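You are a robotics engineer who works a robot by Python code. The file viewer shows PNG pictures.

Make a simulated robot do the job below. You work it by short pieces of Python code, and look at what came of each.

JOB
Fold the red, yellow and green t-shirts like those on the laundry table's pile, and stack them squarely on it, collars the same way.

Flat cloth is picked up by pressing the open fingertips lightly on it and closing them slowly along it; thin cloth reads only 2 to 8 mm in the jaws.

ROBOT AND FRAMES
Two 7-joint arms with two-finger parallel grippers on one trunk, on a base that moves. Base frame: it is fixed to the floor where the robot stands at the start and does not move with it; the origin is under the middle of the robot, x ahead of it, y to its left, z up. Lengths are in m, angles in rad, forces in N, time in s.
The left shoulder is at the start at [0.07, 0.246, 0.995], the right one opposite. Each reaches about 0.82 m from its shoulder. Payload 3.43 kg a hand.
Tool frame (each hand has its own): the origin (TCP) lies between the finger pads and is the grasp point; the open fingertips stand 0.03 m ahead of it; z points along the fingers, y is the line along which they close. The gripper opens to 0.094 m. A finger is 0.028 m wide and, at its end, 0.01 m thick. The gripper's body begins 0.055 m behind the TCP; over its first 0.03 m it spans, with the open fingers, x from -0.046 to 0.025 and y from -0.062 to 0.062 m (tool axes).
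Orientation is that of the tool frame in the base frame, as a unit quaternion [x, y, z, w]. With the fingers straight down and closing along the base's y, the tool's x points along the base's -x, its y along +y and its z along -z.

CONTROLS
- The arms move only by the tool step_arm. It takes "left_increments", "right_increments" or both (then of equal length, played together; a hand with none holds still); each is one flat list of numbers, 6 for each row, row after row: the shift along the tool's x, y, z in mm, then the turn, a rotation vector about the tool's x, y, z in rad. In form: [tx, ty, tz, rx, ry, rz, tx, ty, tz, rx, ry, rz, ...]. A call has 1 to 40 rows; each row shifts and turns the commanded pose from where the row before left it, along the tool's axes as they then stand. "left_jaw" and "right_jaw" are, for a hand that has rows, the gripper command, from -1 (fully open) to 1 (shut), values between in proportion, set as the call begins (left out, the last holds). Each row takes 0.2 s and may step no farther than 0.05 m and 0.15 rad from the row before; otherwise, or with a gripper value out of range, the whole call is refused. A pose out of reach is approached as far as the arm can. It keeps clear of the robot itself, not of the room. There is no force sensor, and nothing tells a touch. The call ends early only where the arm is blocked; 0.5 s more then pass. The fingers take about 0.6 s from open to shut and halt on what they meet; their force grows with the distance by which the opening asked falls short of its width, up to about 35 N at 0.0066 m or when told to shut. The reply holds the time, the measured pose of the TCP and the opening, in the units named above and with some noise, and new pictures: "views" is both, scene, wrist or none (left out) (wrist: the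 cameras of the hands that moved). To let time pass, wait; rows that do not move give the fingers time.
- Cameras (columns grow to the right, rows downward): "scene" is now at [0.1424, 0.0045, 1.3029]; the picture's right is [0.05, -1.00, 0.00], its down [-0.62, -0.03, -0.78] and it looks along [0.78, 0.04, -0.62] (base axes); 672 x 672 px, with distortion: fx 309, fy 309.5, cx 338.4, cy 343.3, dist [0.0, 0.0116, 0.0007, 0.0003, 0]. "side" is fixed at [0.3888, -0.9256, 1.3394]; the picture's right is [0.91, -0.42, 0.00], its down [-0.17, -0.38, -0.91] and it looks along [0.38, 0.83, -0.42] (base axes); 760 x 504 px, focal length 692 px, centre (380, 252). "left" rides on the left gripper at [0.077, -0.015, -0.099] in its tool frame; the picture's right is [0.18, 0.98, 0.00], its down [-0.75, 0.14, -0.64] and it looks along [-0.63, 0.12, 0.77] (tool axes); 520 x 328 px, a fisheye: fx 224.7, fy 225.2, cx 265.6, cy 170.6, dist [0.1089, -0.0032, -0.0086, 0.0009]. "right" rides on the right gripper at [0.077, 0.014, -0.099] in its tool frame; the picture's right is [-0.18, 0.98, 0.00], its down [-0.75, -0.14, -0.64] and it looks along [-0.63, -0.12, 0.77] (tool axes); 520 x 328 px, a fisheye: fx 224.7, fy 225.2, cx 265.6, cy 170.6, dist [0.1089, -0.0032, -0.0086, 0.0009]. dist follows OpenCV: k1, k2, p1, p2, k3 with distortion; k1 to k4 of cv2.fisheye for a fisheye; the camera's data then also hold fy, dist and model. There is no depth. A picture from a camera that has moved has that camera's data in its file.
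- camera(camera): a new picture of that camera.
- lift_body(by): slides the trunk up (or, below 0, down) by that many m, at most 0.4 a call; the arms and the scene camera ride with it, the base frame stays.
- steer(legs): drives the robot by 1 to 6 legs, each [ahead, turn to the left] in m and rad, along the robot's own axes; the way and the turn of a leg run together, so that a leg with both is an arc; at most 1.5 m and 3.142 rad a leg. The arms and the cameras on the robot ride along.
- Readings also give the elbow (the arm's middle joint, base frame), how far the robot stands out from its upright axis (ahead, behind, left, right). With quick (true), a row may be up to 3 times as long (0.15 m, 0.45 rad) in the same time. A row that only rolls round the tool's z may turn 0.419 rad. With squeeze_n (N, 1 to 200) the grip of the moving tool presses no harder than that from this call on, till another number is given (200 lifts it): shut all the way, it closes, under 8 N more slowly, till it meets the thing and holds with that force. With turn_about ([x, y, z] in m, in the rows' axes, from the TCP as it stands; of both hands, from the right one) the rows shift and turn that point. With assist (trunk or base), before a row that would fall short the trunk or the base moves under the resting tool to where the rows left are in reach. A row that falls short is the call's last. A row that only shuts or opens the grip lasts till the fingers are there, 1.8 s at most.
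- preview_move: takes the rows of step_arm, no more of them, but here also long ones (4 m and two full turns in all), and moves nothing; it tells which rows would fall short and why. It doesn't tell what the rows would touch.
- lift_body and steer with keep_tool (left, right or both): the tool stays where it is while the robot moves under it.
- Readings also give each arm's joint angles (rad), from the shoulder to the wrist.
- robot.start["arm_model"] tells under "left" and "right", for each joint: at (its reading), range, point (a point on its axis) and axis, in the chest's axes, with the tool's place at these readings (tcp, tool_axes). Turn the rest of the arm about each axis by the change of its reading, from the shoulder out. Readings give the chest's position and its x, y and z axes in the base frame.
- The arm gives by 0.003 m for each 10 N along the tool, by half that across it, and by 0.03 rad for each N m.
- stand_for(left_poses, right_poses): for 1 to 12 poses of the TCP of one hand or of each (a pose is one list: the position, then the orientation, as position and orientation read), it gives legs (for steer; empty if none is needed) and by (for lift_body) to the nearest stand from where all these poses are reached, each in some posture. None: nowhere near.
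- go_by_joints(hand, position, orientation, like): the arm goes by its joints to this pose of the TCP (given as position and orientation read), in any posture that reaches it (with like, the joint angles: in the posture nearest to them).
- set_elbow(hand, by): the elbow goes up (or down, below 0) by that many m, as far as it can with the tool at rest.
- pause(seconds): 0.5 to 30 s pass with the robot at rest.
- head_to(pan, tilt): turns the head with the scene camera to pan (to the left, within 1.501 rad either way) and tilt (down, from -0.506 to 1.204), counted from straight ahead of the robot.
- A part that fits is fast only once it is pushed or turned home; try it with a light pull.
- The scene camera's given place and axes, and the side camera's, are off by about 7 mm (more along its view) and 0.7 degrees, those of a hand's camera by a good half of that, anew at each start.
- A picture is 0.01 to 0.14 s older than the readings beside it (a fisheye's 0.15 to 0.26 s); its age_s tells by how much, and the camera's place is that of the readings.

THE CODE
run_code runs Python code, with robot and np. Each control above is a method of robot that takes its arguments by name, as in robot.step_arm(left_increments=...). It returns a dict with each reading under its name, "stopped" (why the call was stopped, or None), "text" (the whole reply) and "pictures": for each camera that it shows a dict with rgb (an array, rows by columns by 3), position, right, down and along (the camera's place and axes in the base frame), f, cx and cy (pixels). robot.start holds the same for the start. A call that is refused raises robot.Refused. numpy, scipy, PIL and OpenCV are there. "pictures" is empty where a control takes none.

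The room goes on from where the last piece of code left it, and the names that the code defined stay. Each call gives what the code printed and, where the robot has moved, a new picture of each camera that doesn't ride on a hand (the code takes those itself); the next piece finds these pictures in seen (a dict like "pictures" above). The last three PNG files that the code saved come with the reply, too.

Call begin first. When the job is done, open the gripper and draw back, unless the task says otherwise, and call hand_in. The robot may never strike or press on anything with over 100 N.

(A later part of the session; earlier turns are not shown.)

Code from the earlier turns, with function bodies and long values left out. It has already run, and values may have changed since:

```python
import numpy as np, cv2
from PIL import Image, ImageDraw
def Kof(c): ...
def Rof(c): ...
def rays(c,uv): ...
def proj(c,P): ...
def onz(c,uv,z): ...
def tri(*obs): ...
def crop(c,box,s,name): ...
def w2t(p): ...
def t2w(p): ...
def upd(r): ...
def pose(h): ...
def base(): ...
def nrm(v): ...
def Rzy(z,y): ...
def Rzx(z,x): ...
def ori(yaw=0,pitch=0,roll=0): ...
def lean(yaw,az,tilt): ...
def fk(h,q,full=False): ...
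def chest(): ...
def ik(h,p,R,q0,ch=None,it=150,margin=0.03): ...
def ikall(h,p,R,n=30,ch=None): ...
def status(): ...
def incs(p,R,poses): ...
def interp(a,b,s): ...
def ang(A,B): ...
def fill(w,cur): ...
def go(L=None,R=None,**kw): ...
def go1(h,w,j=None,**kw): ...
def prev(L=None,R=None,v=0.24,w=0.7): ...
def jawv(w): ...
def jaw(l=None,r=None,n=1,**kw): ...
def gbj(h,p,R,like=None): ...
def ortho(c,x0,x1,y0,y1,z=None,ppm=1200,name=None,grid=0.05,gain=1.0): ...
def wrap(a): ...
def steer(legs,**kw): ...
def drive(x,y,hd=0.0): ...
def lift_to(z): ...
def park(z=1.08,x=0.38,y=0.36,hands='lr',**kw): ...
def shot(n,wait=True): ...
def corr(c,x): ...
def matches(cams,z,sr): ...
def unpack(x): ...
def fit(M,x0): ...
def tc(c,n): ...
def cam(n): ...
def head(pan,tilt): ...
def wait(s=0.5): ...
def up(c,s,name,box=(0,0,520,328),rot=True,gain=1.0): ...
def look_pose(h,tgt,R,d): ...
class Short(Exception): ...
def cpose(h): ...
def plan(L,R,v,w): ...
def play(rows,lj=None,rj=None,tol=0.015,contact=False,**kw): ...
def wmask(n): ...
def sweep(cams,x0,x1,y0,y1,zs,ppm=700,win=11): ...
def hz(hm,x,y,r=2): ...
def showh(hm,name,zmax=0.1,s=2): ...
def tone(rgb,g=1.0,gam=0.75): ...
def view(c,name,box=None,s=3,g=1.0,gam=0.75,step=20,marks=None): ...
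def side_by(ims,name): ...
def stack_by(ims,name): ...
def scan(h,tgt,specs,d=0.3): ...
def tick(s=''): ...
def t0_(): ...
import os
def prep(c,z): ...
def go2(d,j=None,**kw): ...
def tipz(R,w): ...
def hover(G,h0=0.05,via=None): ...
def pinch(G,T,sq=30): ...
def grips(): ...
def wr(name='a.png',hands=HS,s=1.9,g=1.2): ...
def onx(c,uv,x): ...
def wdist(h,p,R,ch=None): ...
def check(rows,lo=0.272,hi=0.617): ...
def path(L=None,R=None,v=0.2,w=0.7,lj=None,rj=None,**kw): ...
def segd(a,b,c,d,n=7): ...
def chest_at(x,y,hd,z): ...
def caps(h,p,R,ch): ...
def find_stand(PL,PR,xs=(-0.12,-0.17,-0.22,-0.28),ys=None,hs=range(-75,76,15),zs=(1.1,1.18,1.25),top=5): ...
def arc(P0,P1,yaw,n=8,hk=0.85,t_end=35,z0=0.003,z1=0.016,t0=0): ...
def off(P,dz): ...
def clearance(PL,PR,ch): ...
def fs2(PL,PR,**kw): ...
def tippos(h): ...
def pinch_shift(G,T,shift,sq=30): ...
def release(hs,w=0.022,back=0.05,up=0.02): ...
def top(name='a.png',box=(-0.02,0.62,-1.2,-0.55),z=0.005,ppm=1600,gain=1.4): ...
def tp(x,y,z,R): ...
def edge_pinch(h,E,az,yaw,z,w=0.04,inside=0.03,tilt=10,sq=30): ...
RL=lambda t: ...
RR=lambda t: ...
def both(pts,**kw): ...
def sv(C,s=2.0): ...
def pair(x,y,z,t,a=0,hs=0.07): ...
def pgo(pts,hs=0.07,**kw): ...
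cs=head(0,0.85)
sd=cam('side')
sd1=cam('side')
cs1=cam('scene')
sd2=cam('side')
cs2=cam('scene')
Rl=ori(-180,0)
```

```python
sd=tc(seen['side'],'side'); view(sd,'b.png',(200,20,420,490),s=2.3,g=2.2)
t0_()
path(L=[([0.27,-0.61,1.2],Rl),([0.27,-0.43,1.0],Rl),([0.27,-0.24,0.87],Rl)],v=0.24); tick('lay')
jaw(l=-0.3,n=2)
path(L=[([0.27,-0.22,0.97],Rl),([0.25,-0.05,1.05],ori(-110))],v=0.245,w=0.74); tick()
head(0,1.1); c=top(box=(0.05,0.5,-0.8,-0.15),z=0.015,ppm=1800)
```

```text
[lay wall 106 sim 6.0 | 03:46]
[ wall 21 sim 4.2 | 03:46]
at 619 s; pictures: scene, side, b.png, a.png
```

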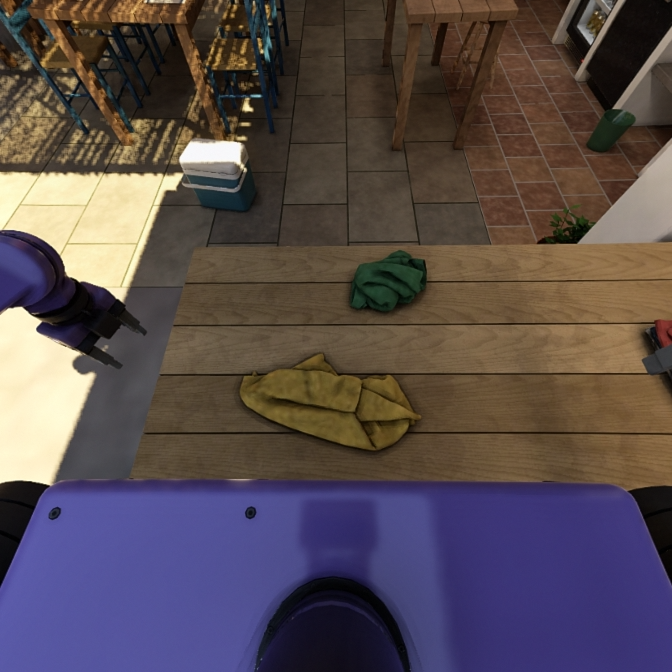

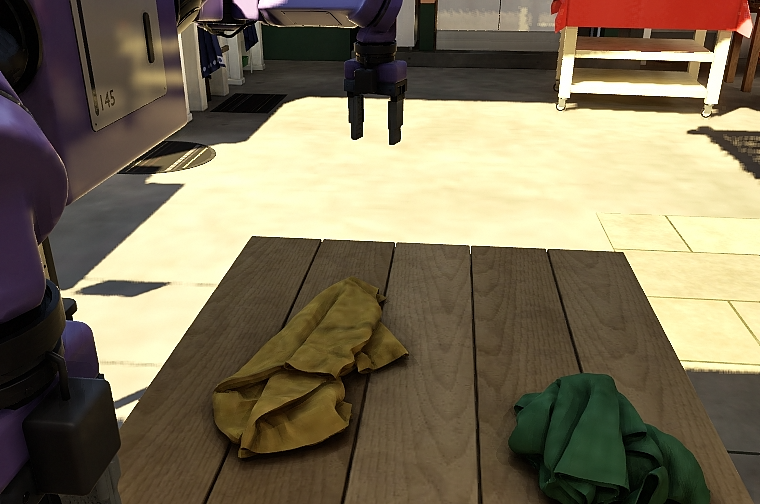

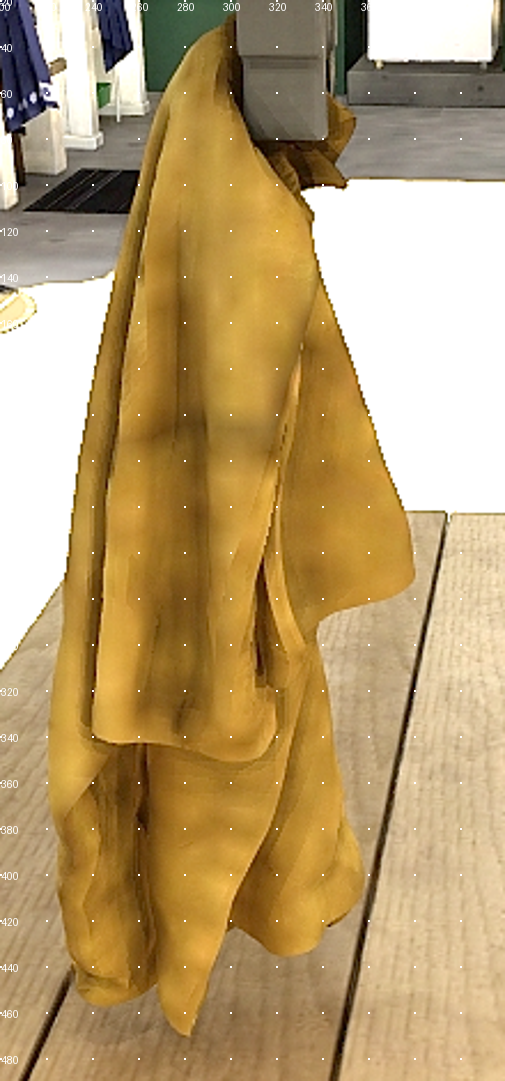

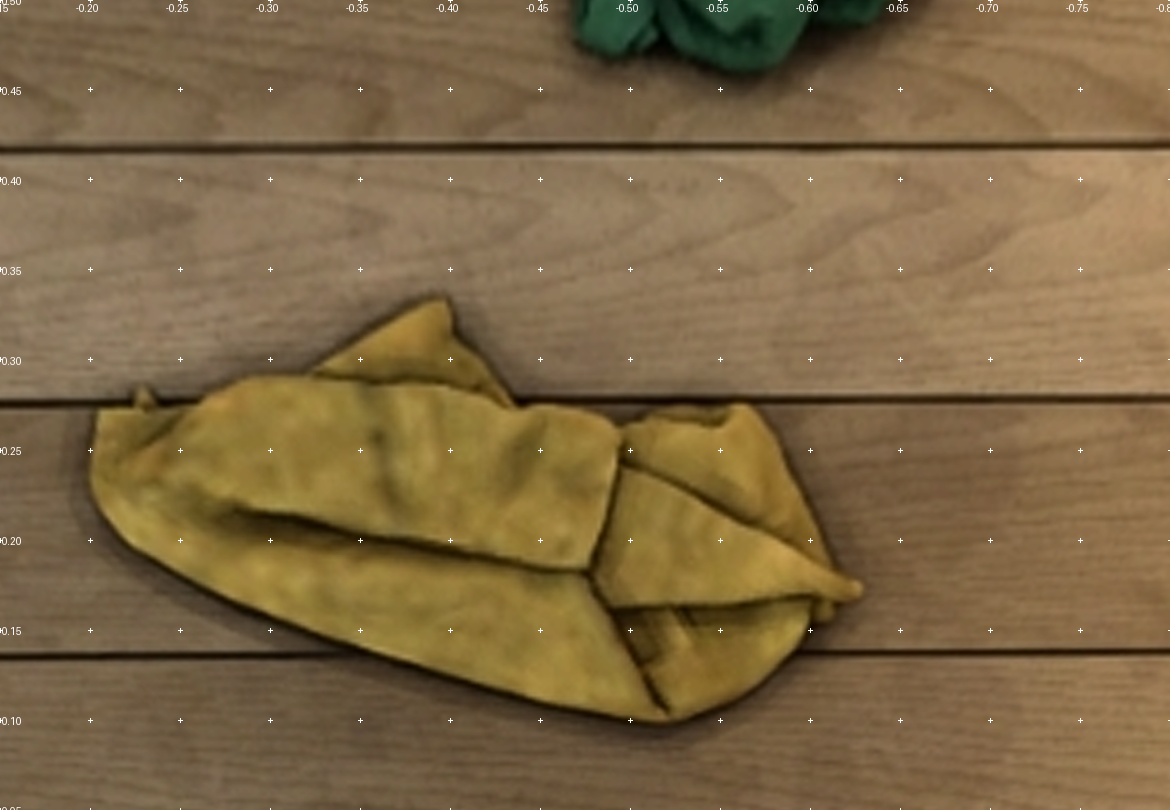

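```python
t0_()
go(R=([0.25,-0.8,1.0],ori(40)),rj=-1,w=0.74); steer([[-0.08,0]])
V=scan('right',[0.20,-0.53,0.81],[(90,35,0),(90,5,0),(10,20,0),(150,20,0)],d=0.23); tick()
stack_by([view(c,None,(130,0,410,190),s=2.7,g=1.3) for c in V[:2]],'a.png')
stack_by([view(c,None,(130,0,410,190),s=2.7,g=1.3) for c in V[2:]],'b.png')
side_by([Image.open('a.png'),Image.open('b.png')],'a.png'); os.remove('b.png')
```

```text
[ wall 25 sim 16.5 | 03:47]
at 635 s; pictures: scene, side, a.png
```

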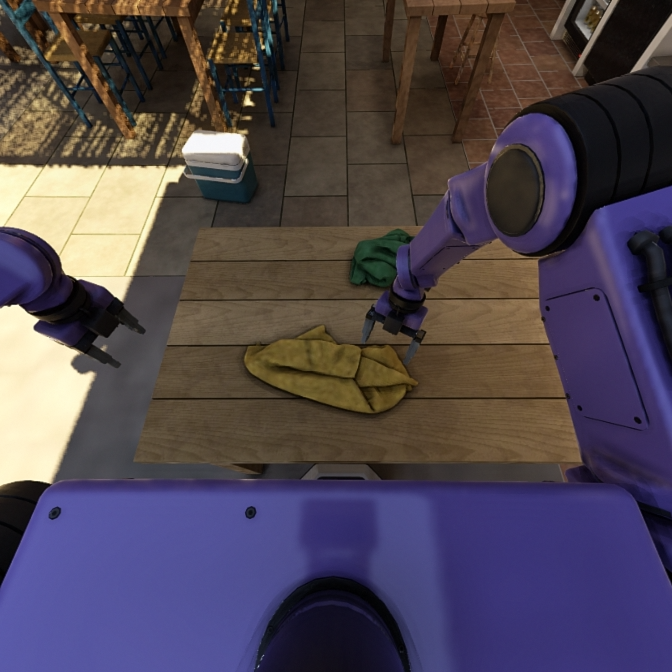

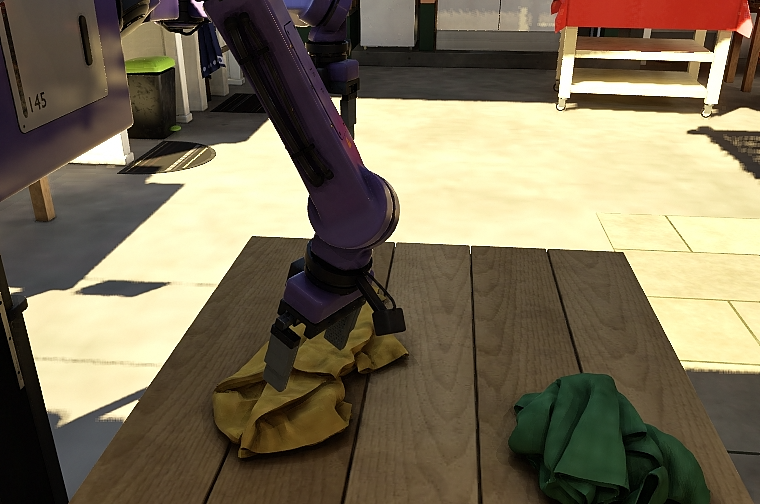

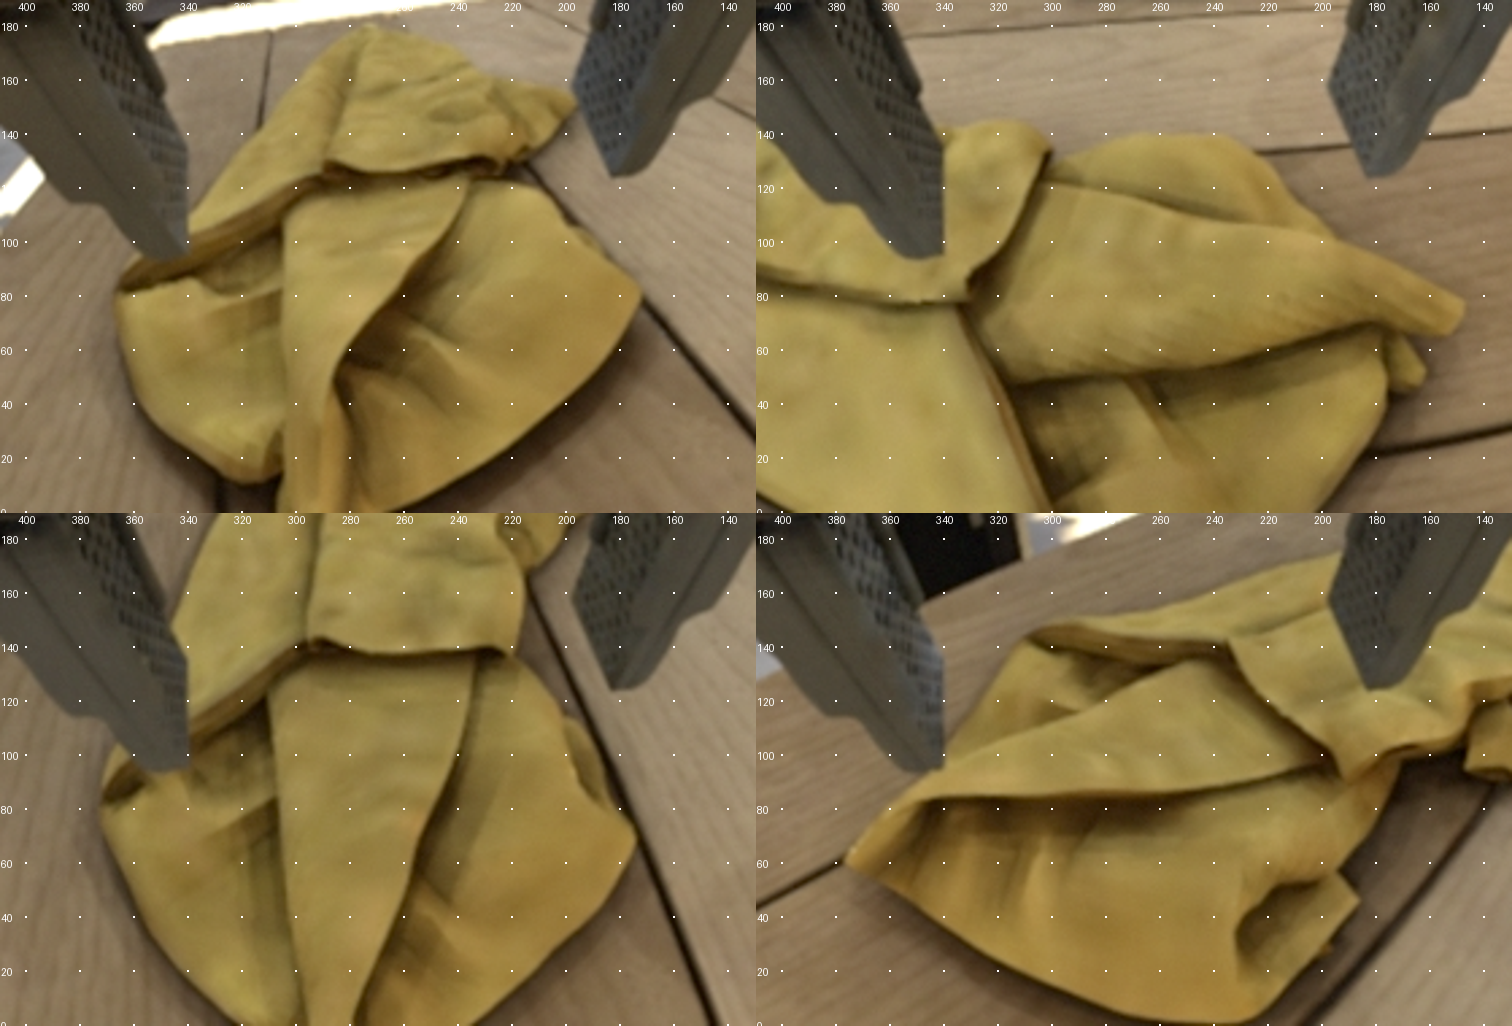

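```python
print(tri((V[0],(289,128)),(V[1],(293,143)),(V[2],(331,80))))
V2=scan('right',[0.185,-0.475,0.825],[(90,40,0),(30,40,0),(50,5,0)],d=0.17)
stack_by([view(c,None,(130,0,410,170),s=3.3,g=1.4) for c in V2[:2]],'a.png')
hm=sweep(V+V2,0.08,0.30,-0.58,-0.38,np.arange(0.796,0.87,0.001),ppm=1200); showh(hm,'b.png',s=3,zmax=0.06)
```

```text
(array([ 0.1807, -0.476 ,  0.8391]), [0.0007254793695996865, 0.0006243323045181954, 0.0013245671098452308])
at 643 s; pictures: scene, side, a.png, b.png
```

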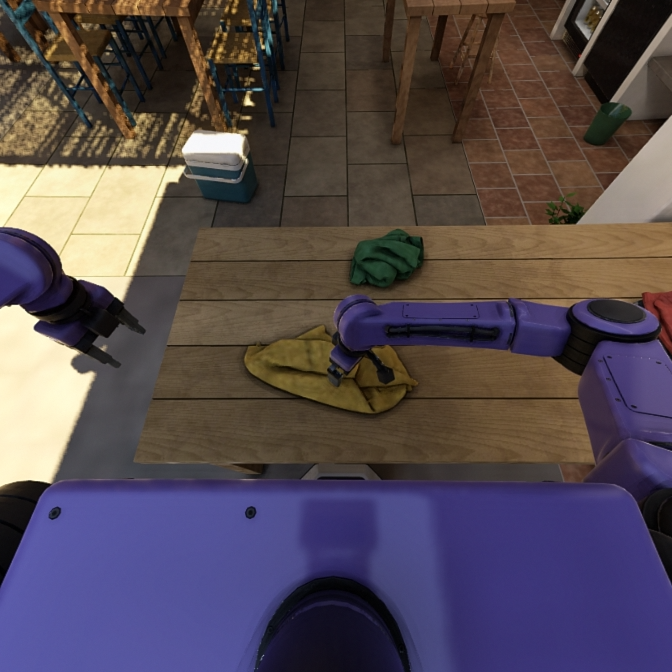

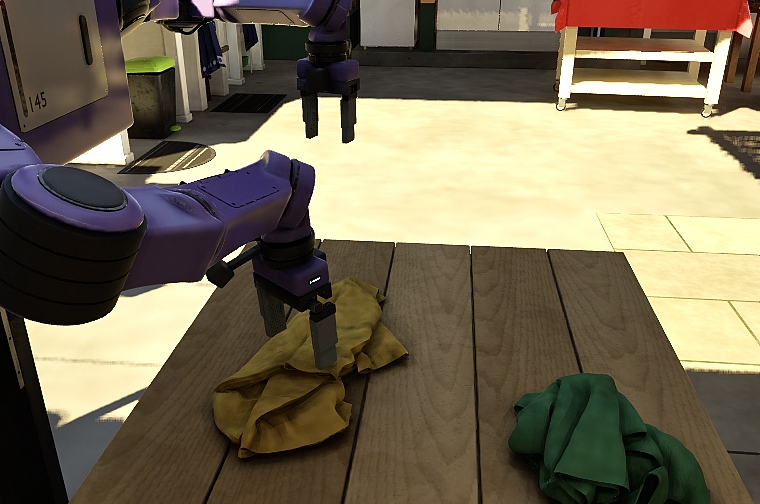

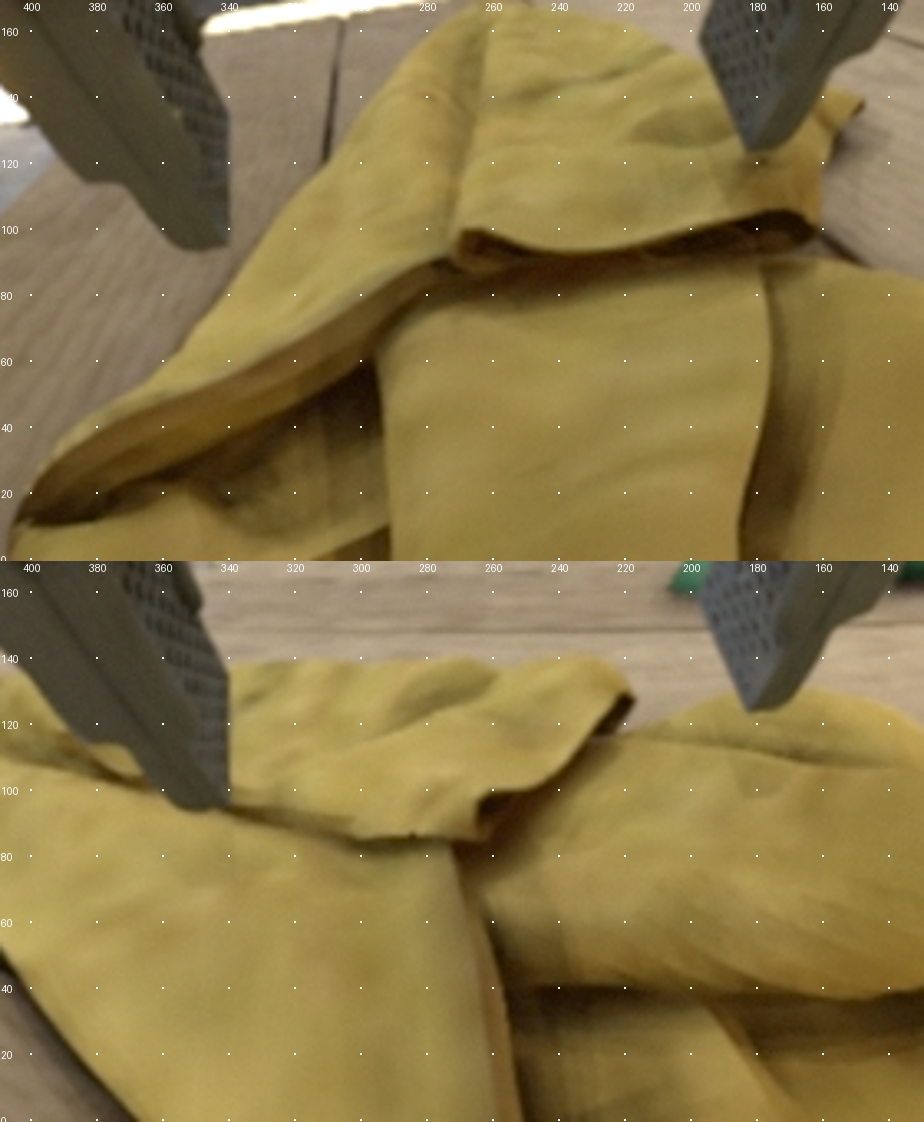

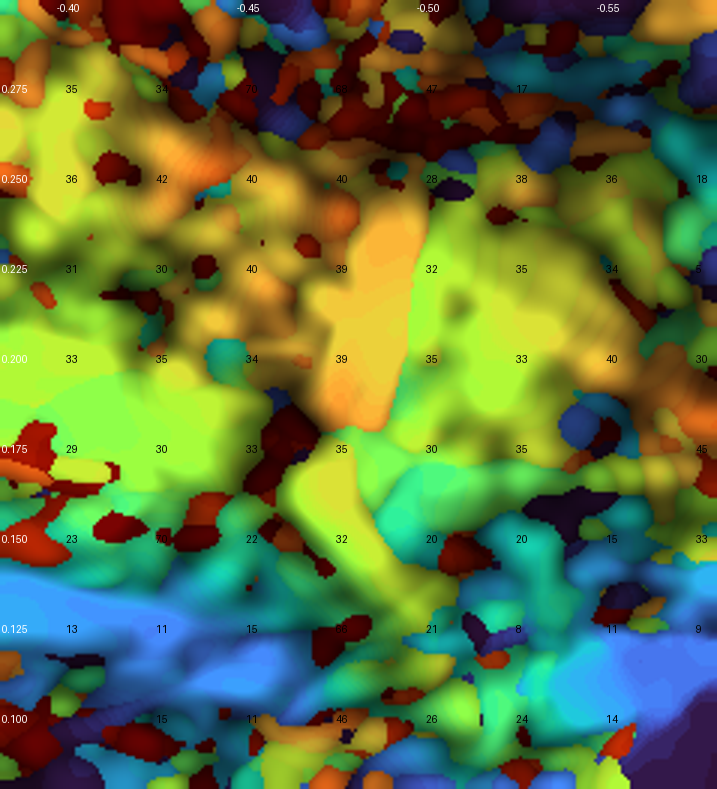

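```python
t0_()
go(L=([0.25,-0.05,1.1],ori(-60)),R=([0.2,-0.5,0.93],ori(85)),w=0.74)
c1=edge_pinch('right',(0.181,-0.466),5,95,0.029,w=0.044,inside=0.034); c2=cam('right')
go(R=([0.22,-0.47,1.0],ori(95)),v=0.2); c3=cam('right'); grips(); tick()
side_by([view(c,None,(140,0,390,200),s=2) for c in(c1,c2,c3)],'b.png')
```

```text
grip {'left': 0.0613, 'right': 0.0027}
grip {'left': 0.0613, 'right': 0.0027}
[ wall 53 sim 8.0 | 03:49]
at 651 s; pictures: scene, side, b.png
```

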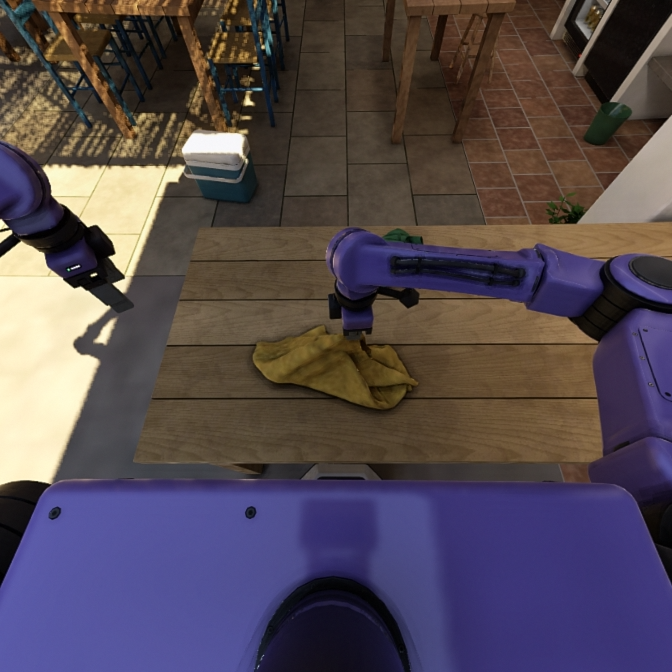

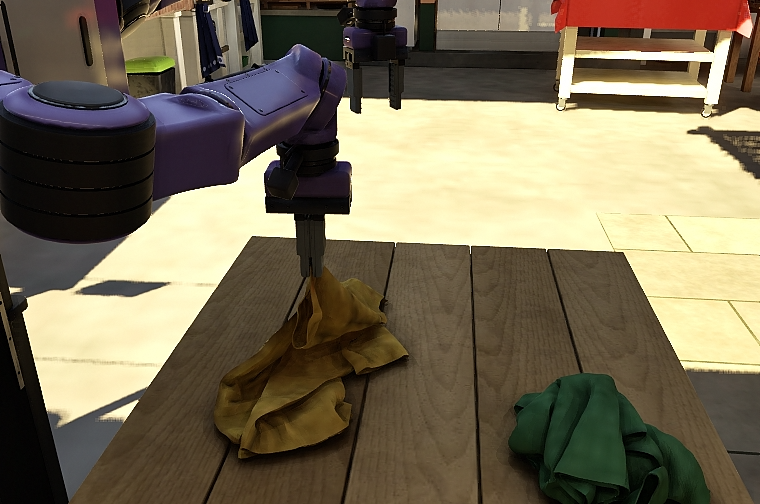

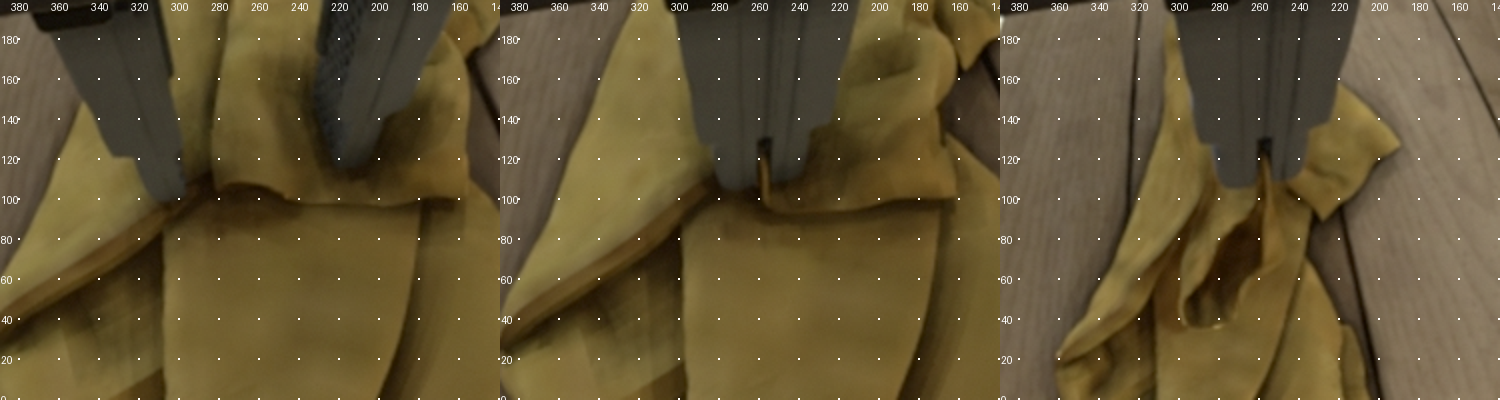

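```python
t0_()
path(R=[([0.26,-0.45,1.2],lean(90,45,20)),([0.30,-0.42,1.45],lean(90,50,60))],v=0.245); wait(0.5); grips(); tick()
cs=head(0,0.85); sd=cam('side')
side_by([view(sd,None,(230,0,480,420),s=2.3,g=1.9),view(cs,None,(240,120,420,500),s=2.6,g=1.4)],'a.png')
```

```text
grip {'left': 0.0613, 'right': 0.0027}
[ wall 38 sim 4.0 | 03:50]
at 656 s; pictures: scene, side, a.png
```

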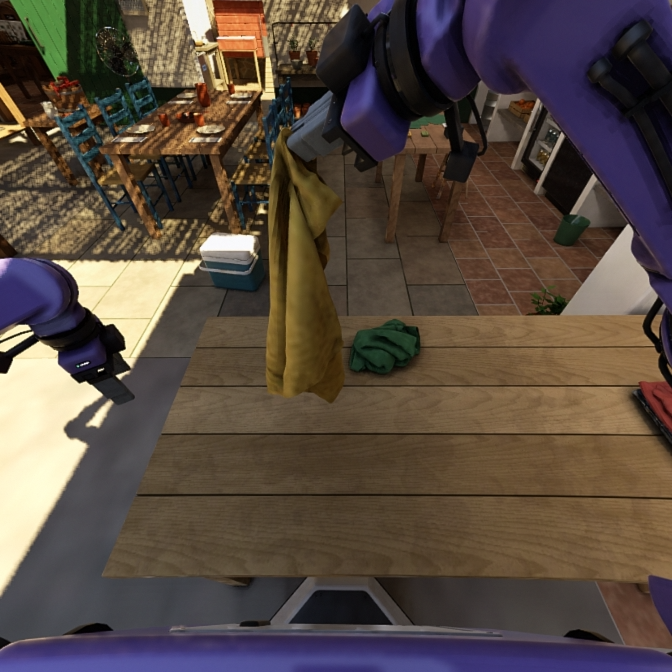

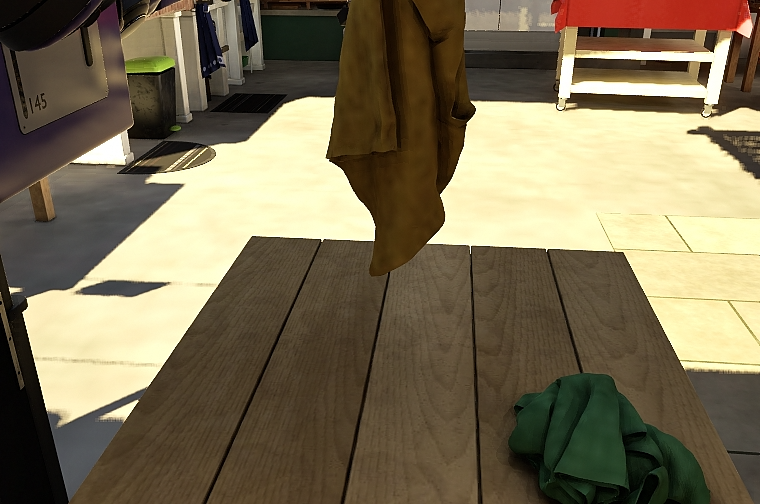

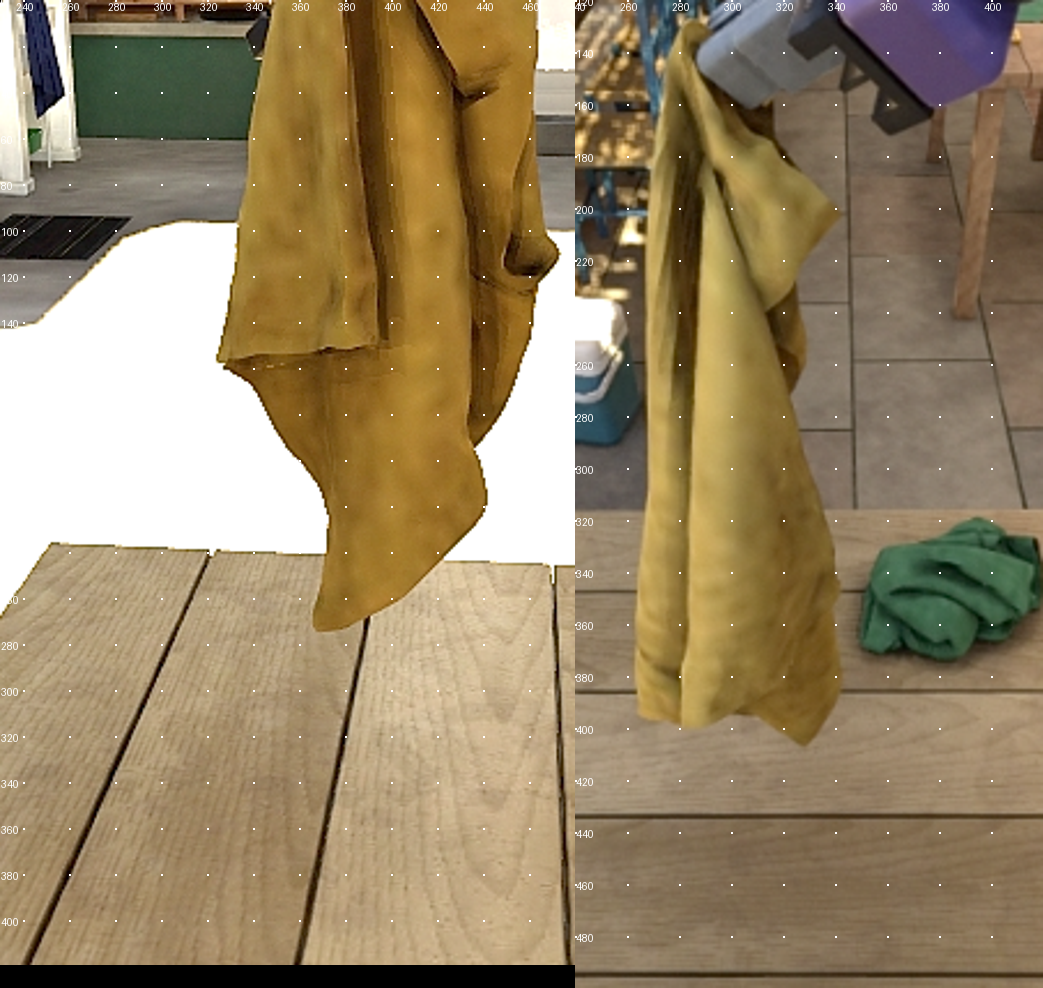

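```python
t0_()
ctr=np.array([0.33,-0.40,1.2])
go(L=look_pose('left',ctr,ori(-80,75),0.36),w=0.74); wait(); c1=cam('left')
go(L=look_pose('left',ctr+[0,0,0.03],ori(-40,75),0.36),w=0.74); wait(); c2=cam('left'); tick()
def rollv(c,s=3,g=1.5,box=(130,0,400,200)): return view(c,None,box,s=s,g=g)
side_by([rollv(c1,2.8),rollv(c2,2.8)],'a.png'); status()
```

```text
REACH left [0.378 0.32  0.262 0.204 0.149]
Traceback (most recent call last):
  File "code87", line 5, in <module>
    go(L=look_pose('left',ctr+[0,0,0.03],ori(-40,75),0.36),w=0.74); wait(); c2=cam('left'); tick()
    ~~^^^^^^^^^^^^^^^^^^^^^^^^^^^^^^^^^^^^^^^^^^^^^^^^^^^^^^^^^^^^
Short
at 660 s; pictures: scene, side
```

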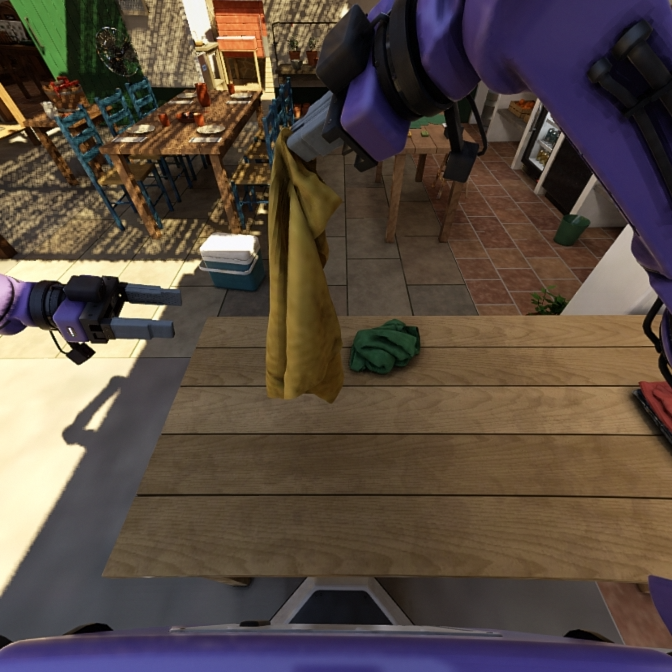

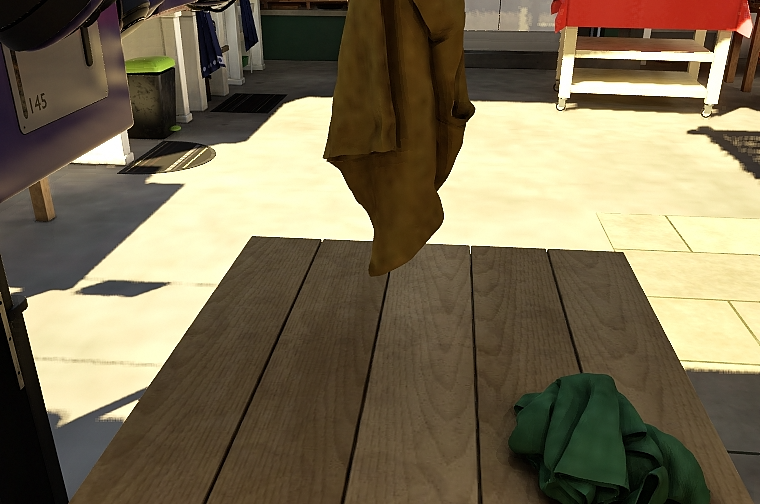

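```python
t0_()
view(c1,'b.png',(150,0,380,210),s=3.5,g=1.6)
go(L=([0.2,0.0,1.05],ori(-60,20)),R=([0.30,-0.42,1.33],lean(90,50,20)),w=0.74); wait(0.5); SS=[cam('side')]; CS=[cam('scene')]
go(R=([0.30,-0.42,1.33],ori(0)),w=0.74); wait(0.5); SS.append(cam('side')); CS.append(cam('scene'))
go(R=([0.30,-0.42,1.33],ori(-80)),w=0.74); wait(0.5); SS.append(cam('side')); CS.append(cam('scene')); tick()
side_by([view(s,None,(270,0,490,400),s=2.3,g=1.9) for s in SS],'a.png')
side_by([view(s,None,(250,200,410,470),s=3,g=1.5) for s in CS],'c.png')
```

```text
[ wall 88 sim 9.8 | 03:53]
at 671 s; pictures: scene, side, b.png, a.png, c.png
```

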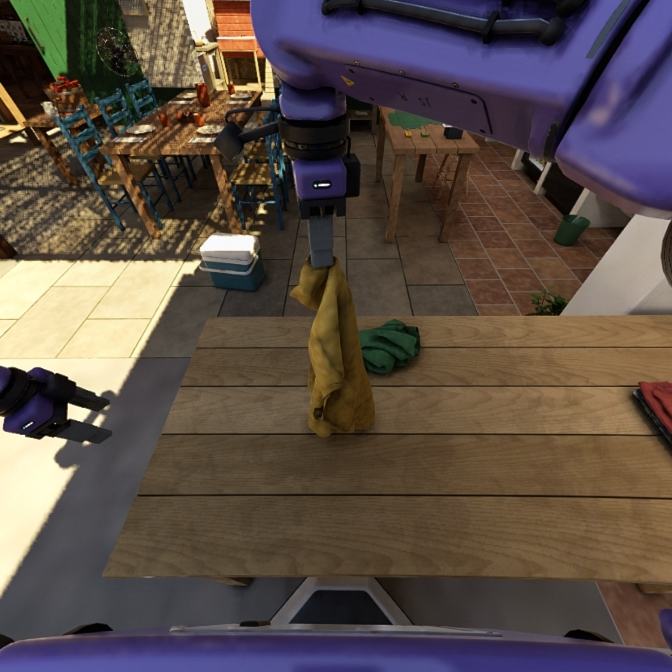

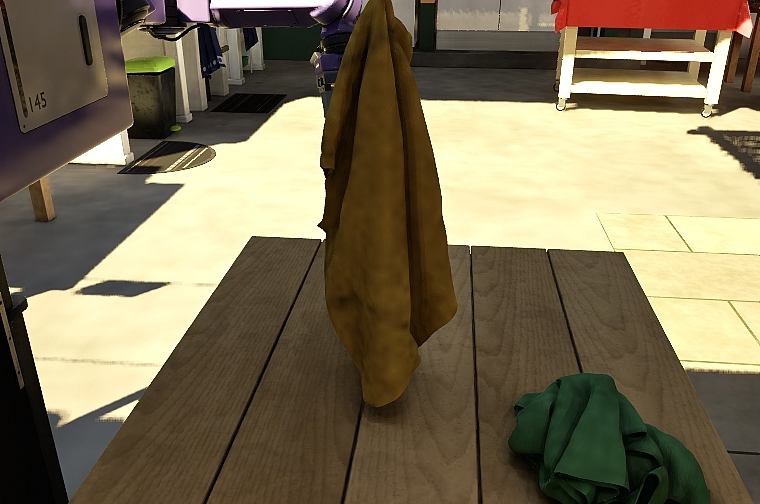

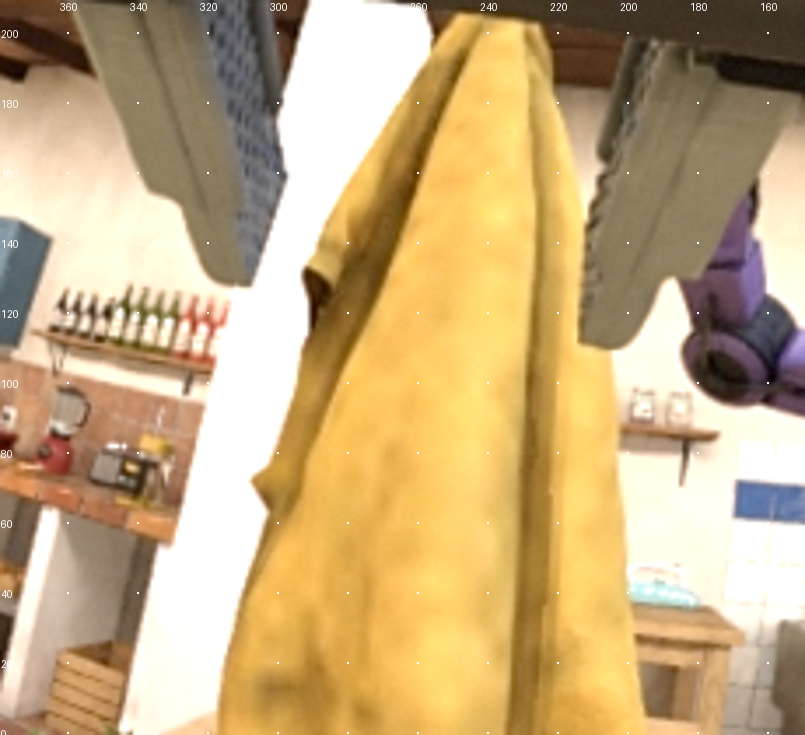

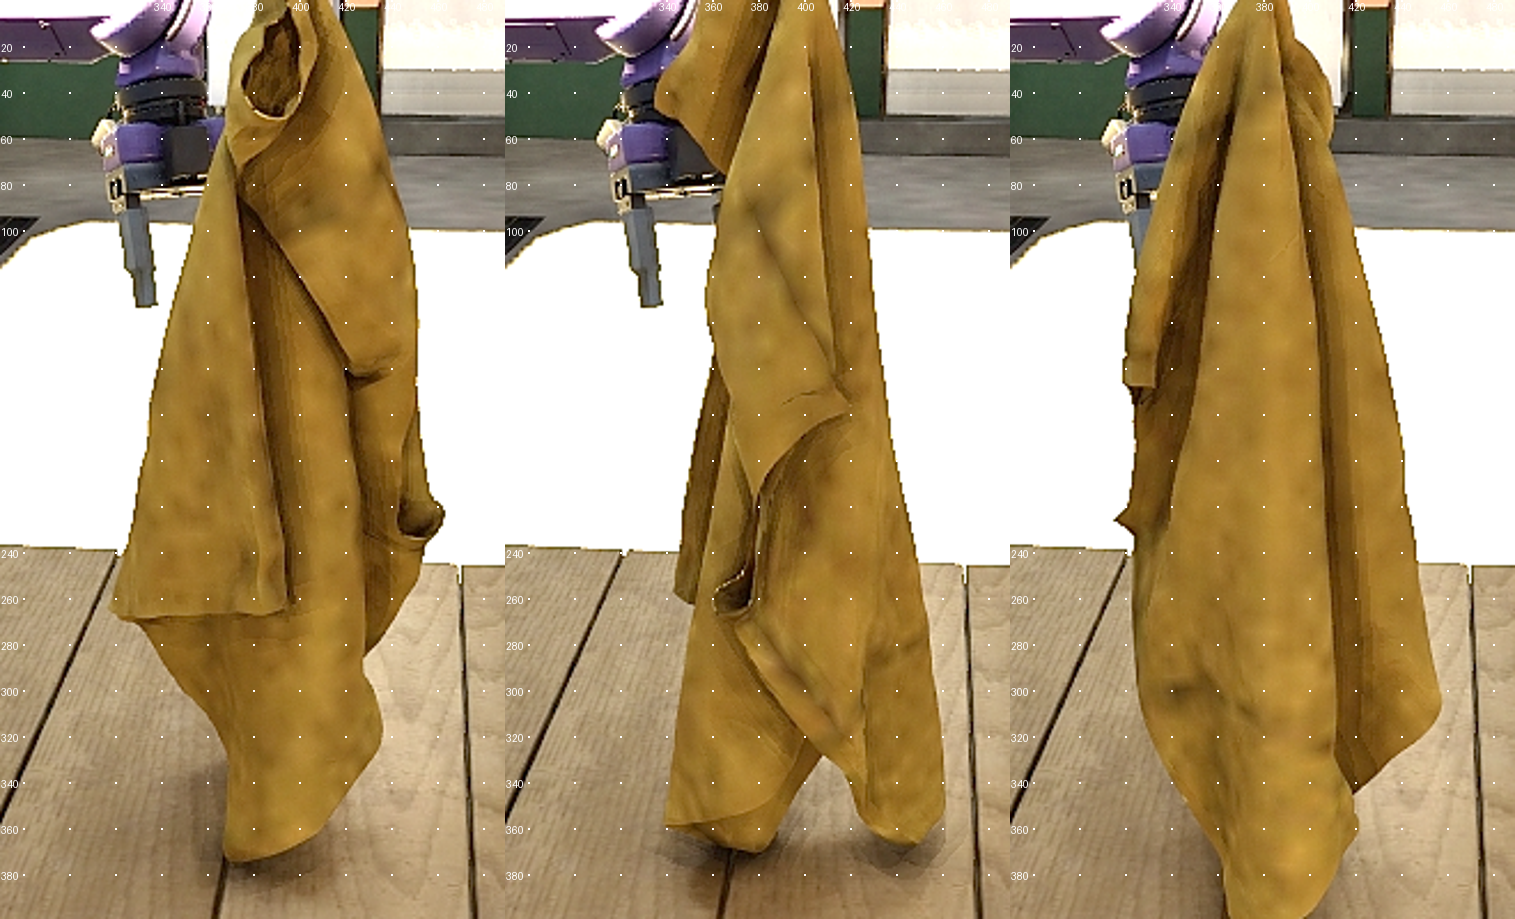

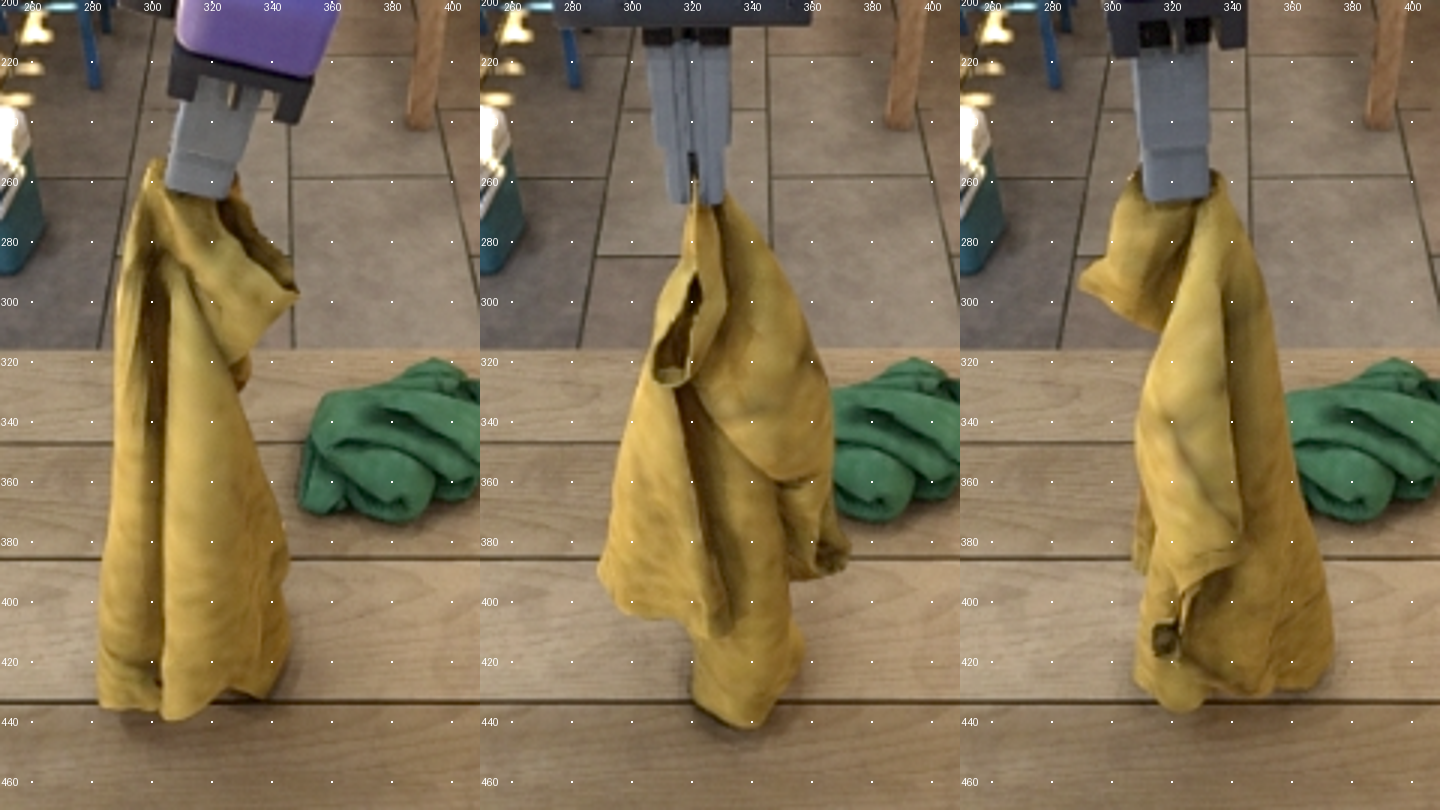

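```python
t0_()
go(R=([0.27,-0.72,1.34],ori(0)),w=0.74,v=0.24); wait(0.5); sd=cam('side')
path(R=[([0.27,-0.70,1.27],ori(0)),([0.27,-0.48,1.04],ori(0)),([0.27,-0.25,0.87],lean(0,90,15))],v=0.22); tick('lay')
jaw(r=-0.3,n=2)
path(R=[([0.27,-0.26,0.98],lean(0,90,15)),([0.25,-0.85,1.08],ori(20))],v=0.245,w=0.74); tick()
head(0,1.1); c=top(box=(0.05,0.5,-0.8,-0.15),z=0.015,ppm=1800)
```

```text
[lay wall 90 sim 10.0 | 03:55]
[ wall 20 sim 5.4 | 03:55]
at 687 s; pictures: scene, side, a.png
```

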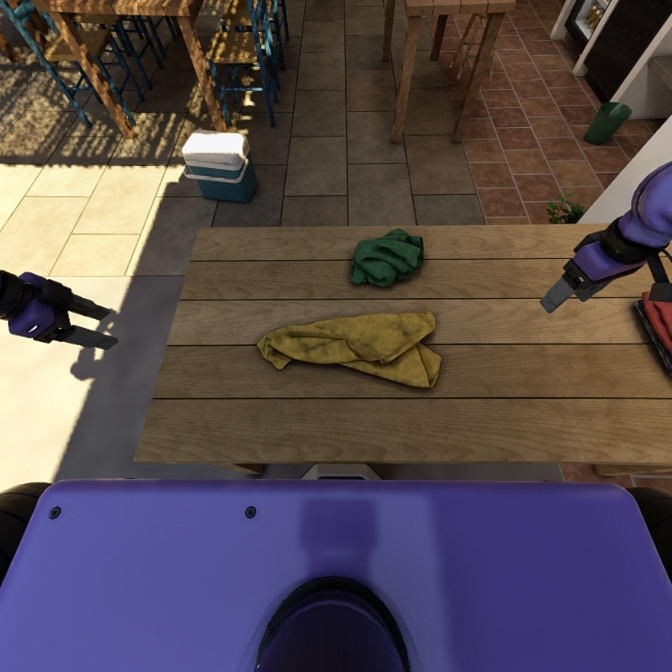

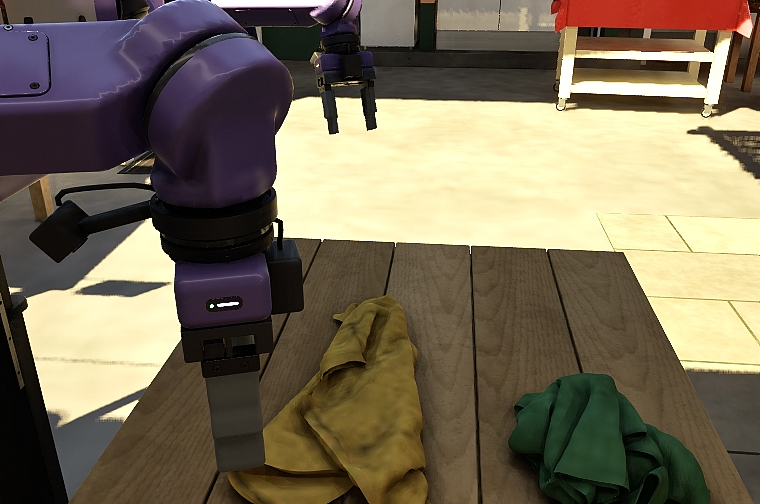

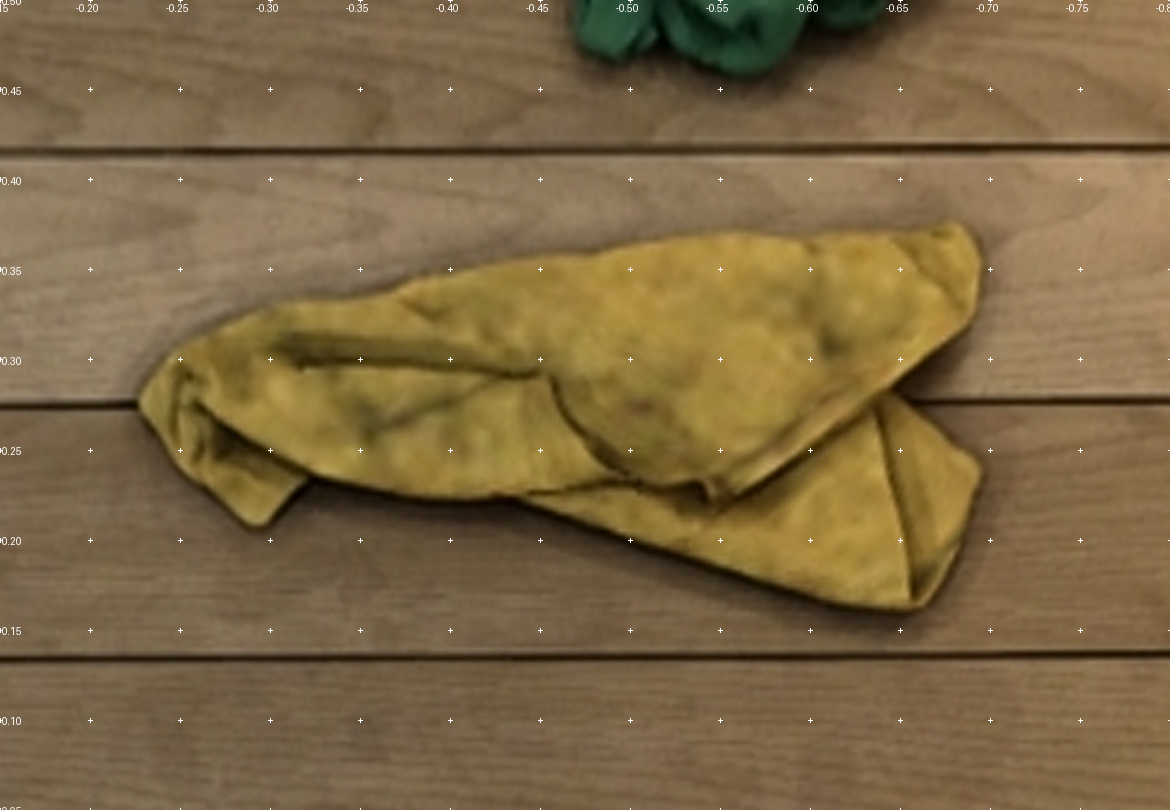

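```python
t0_(); status()
go(L=([0.22,-0.1,1.02],ori(-30)),lj=-1,rj=-1,w=0.74)
VL=scan('left',[0.285,-0.39,0.825],[(-10,20,0),(-90,20,0),(-60,0,0)],d=0.21)
go(L=([0.25,-0.1,1.05],ori(-60)))
VR=scan('right',[0.27,-0.58,0.82],[(30,25,0),(90,20,0),(60,0,0)],d=0.21); tick()
stack_by([view(c,None,(130,0,410,190),s=2.7,g=1.3) for c in VL[:2]],'a.png')
stack_by([view(c,None,(130,0,410,190),s=2.7,g=1.3) for c in VR[:2]],'b.png')
side_by([Image.open('a.png'),Image.open('b.png')],'a.png')
hm=sweep(VL+VR,0.19,0.38,-0.70,-0.28,np.arange(0.796,0.87,0.001),ppm=1100); showh(hm,'b.png',s=3,zmax=0.06)
```

```text
L [0.2004 0.001  1.0497] z [ 0.17 -0.3  -0.94] y [0.87 0.49 0.  ] grip 0.0613 q [ 2.06  1.84  1.08  2.   -0.93 -1.65 -0.39] elb [-0.17  0.09  1.22]
R [ 0.2485 -0.8523  1.0758] z [-0.    0.01 -1.  ] y [-0.34  0.94  0.01] grip 0.0611 q [ 2.02  1.44  1.11  1.91 -0.92 -1.87  0.7 ] elb [-0.06 -0.97  1.27]
base [-0.1975 -0.4465 -0.004 ] chest z 1.2577 t 686.8
[ wall 23 sim 19.9 | 04:02]
at 707 s; pictures: scene, side, a.png, b.png
```

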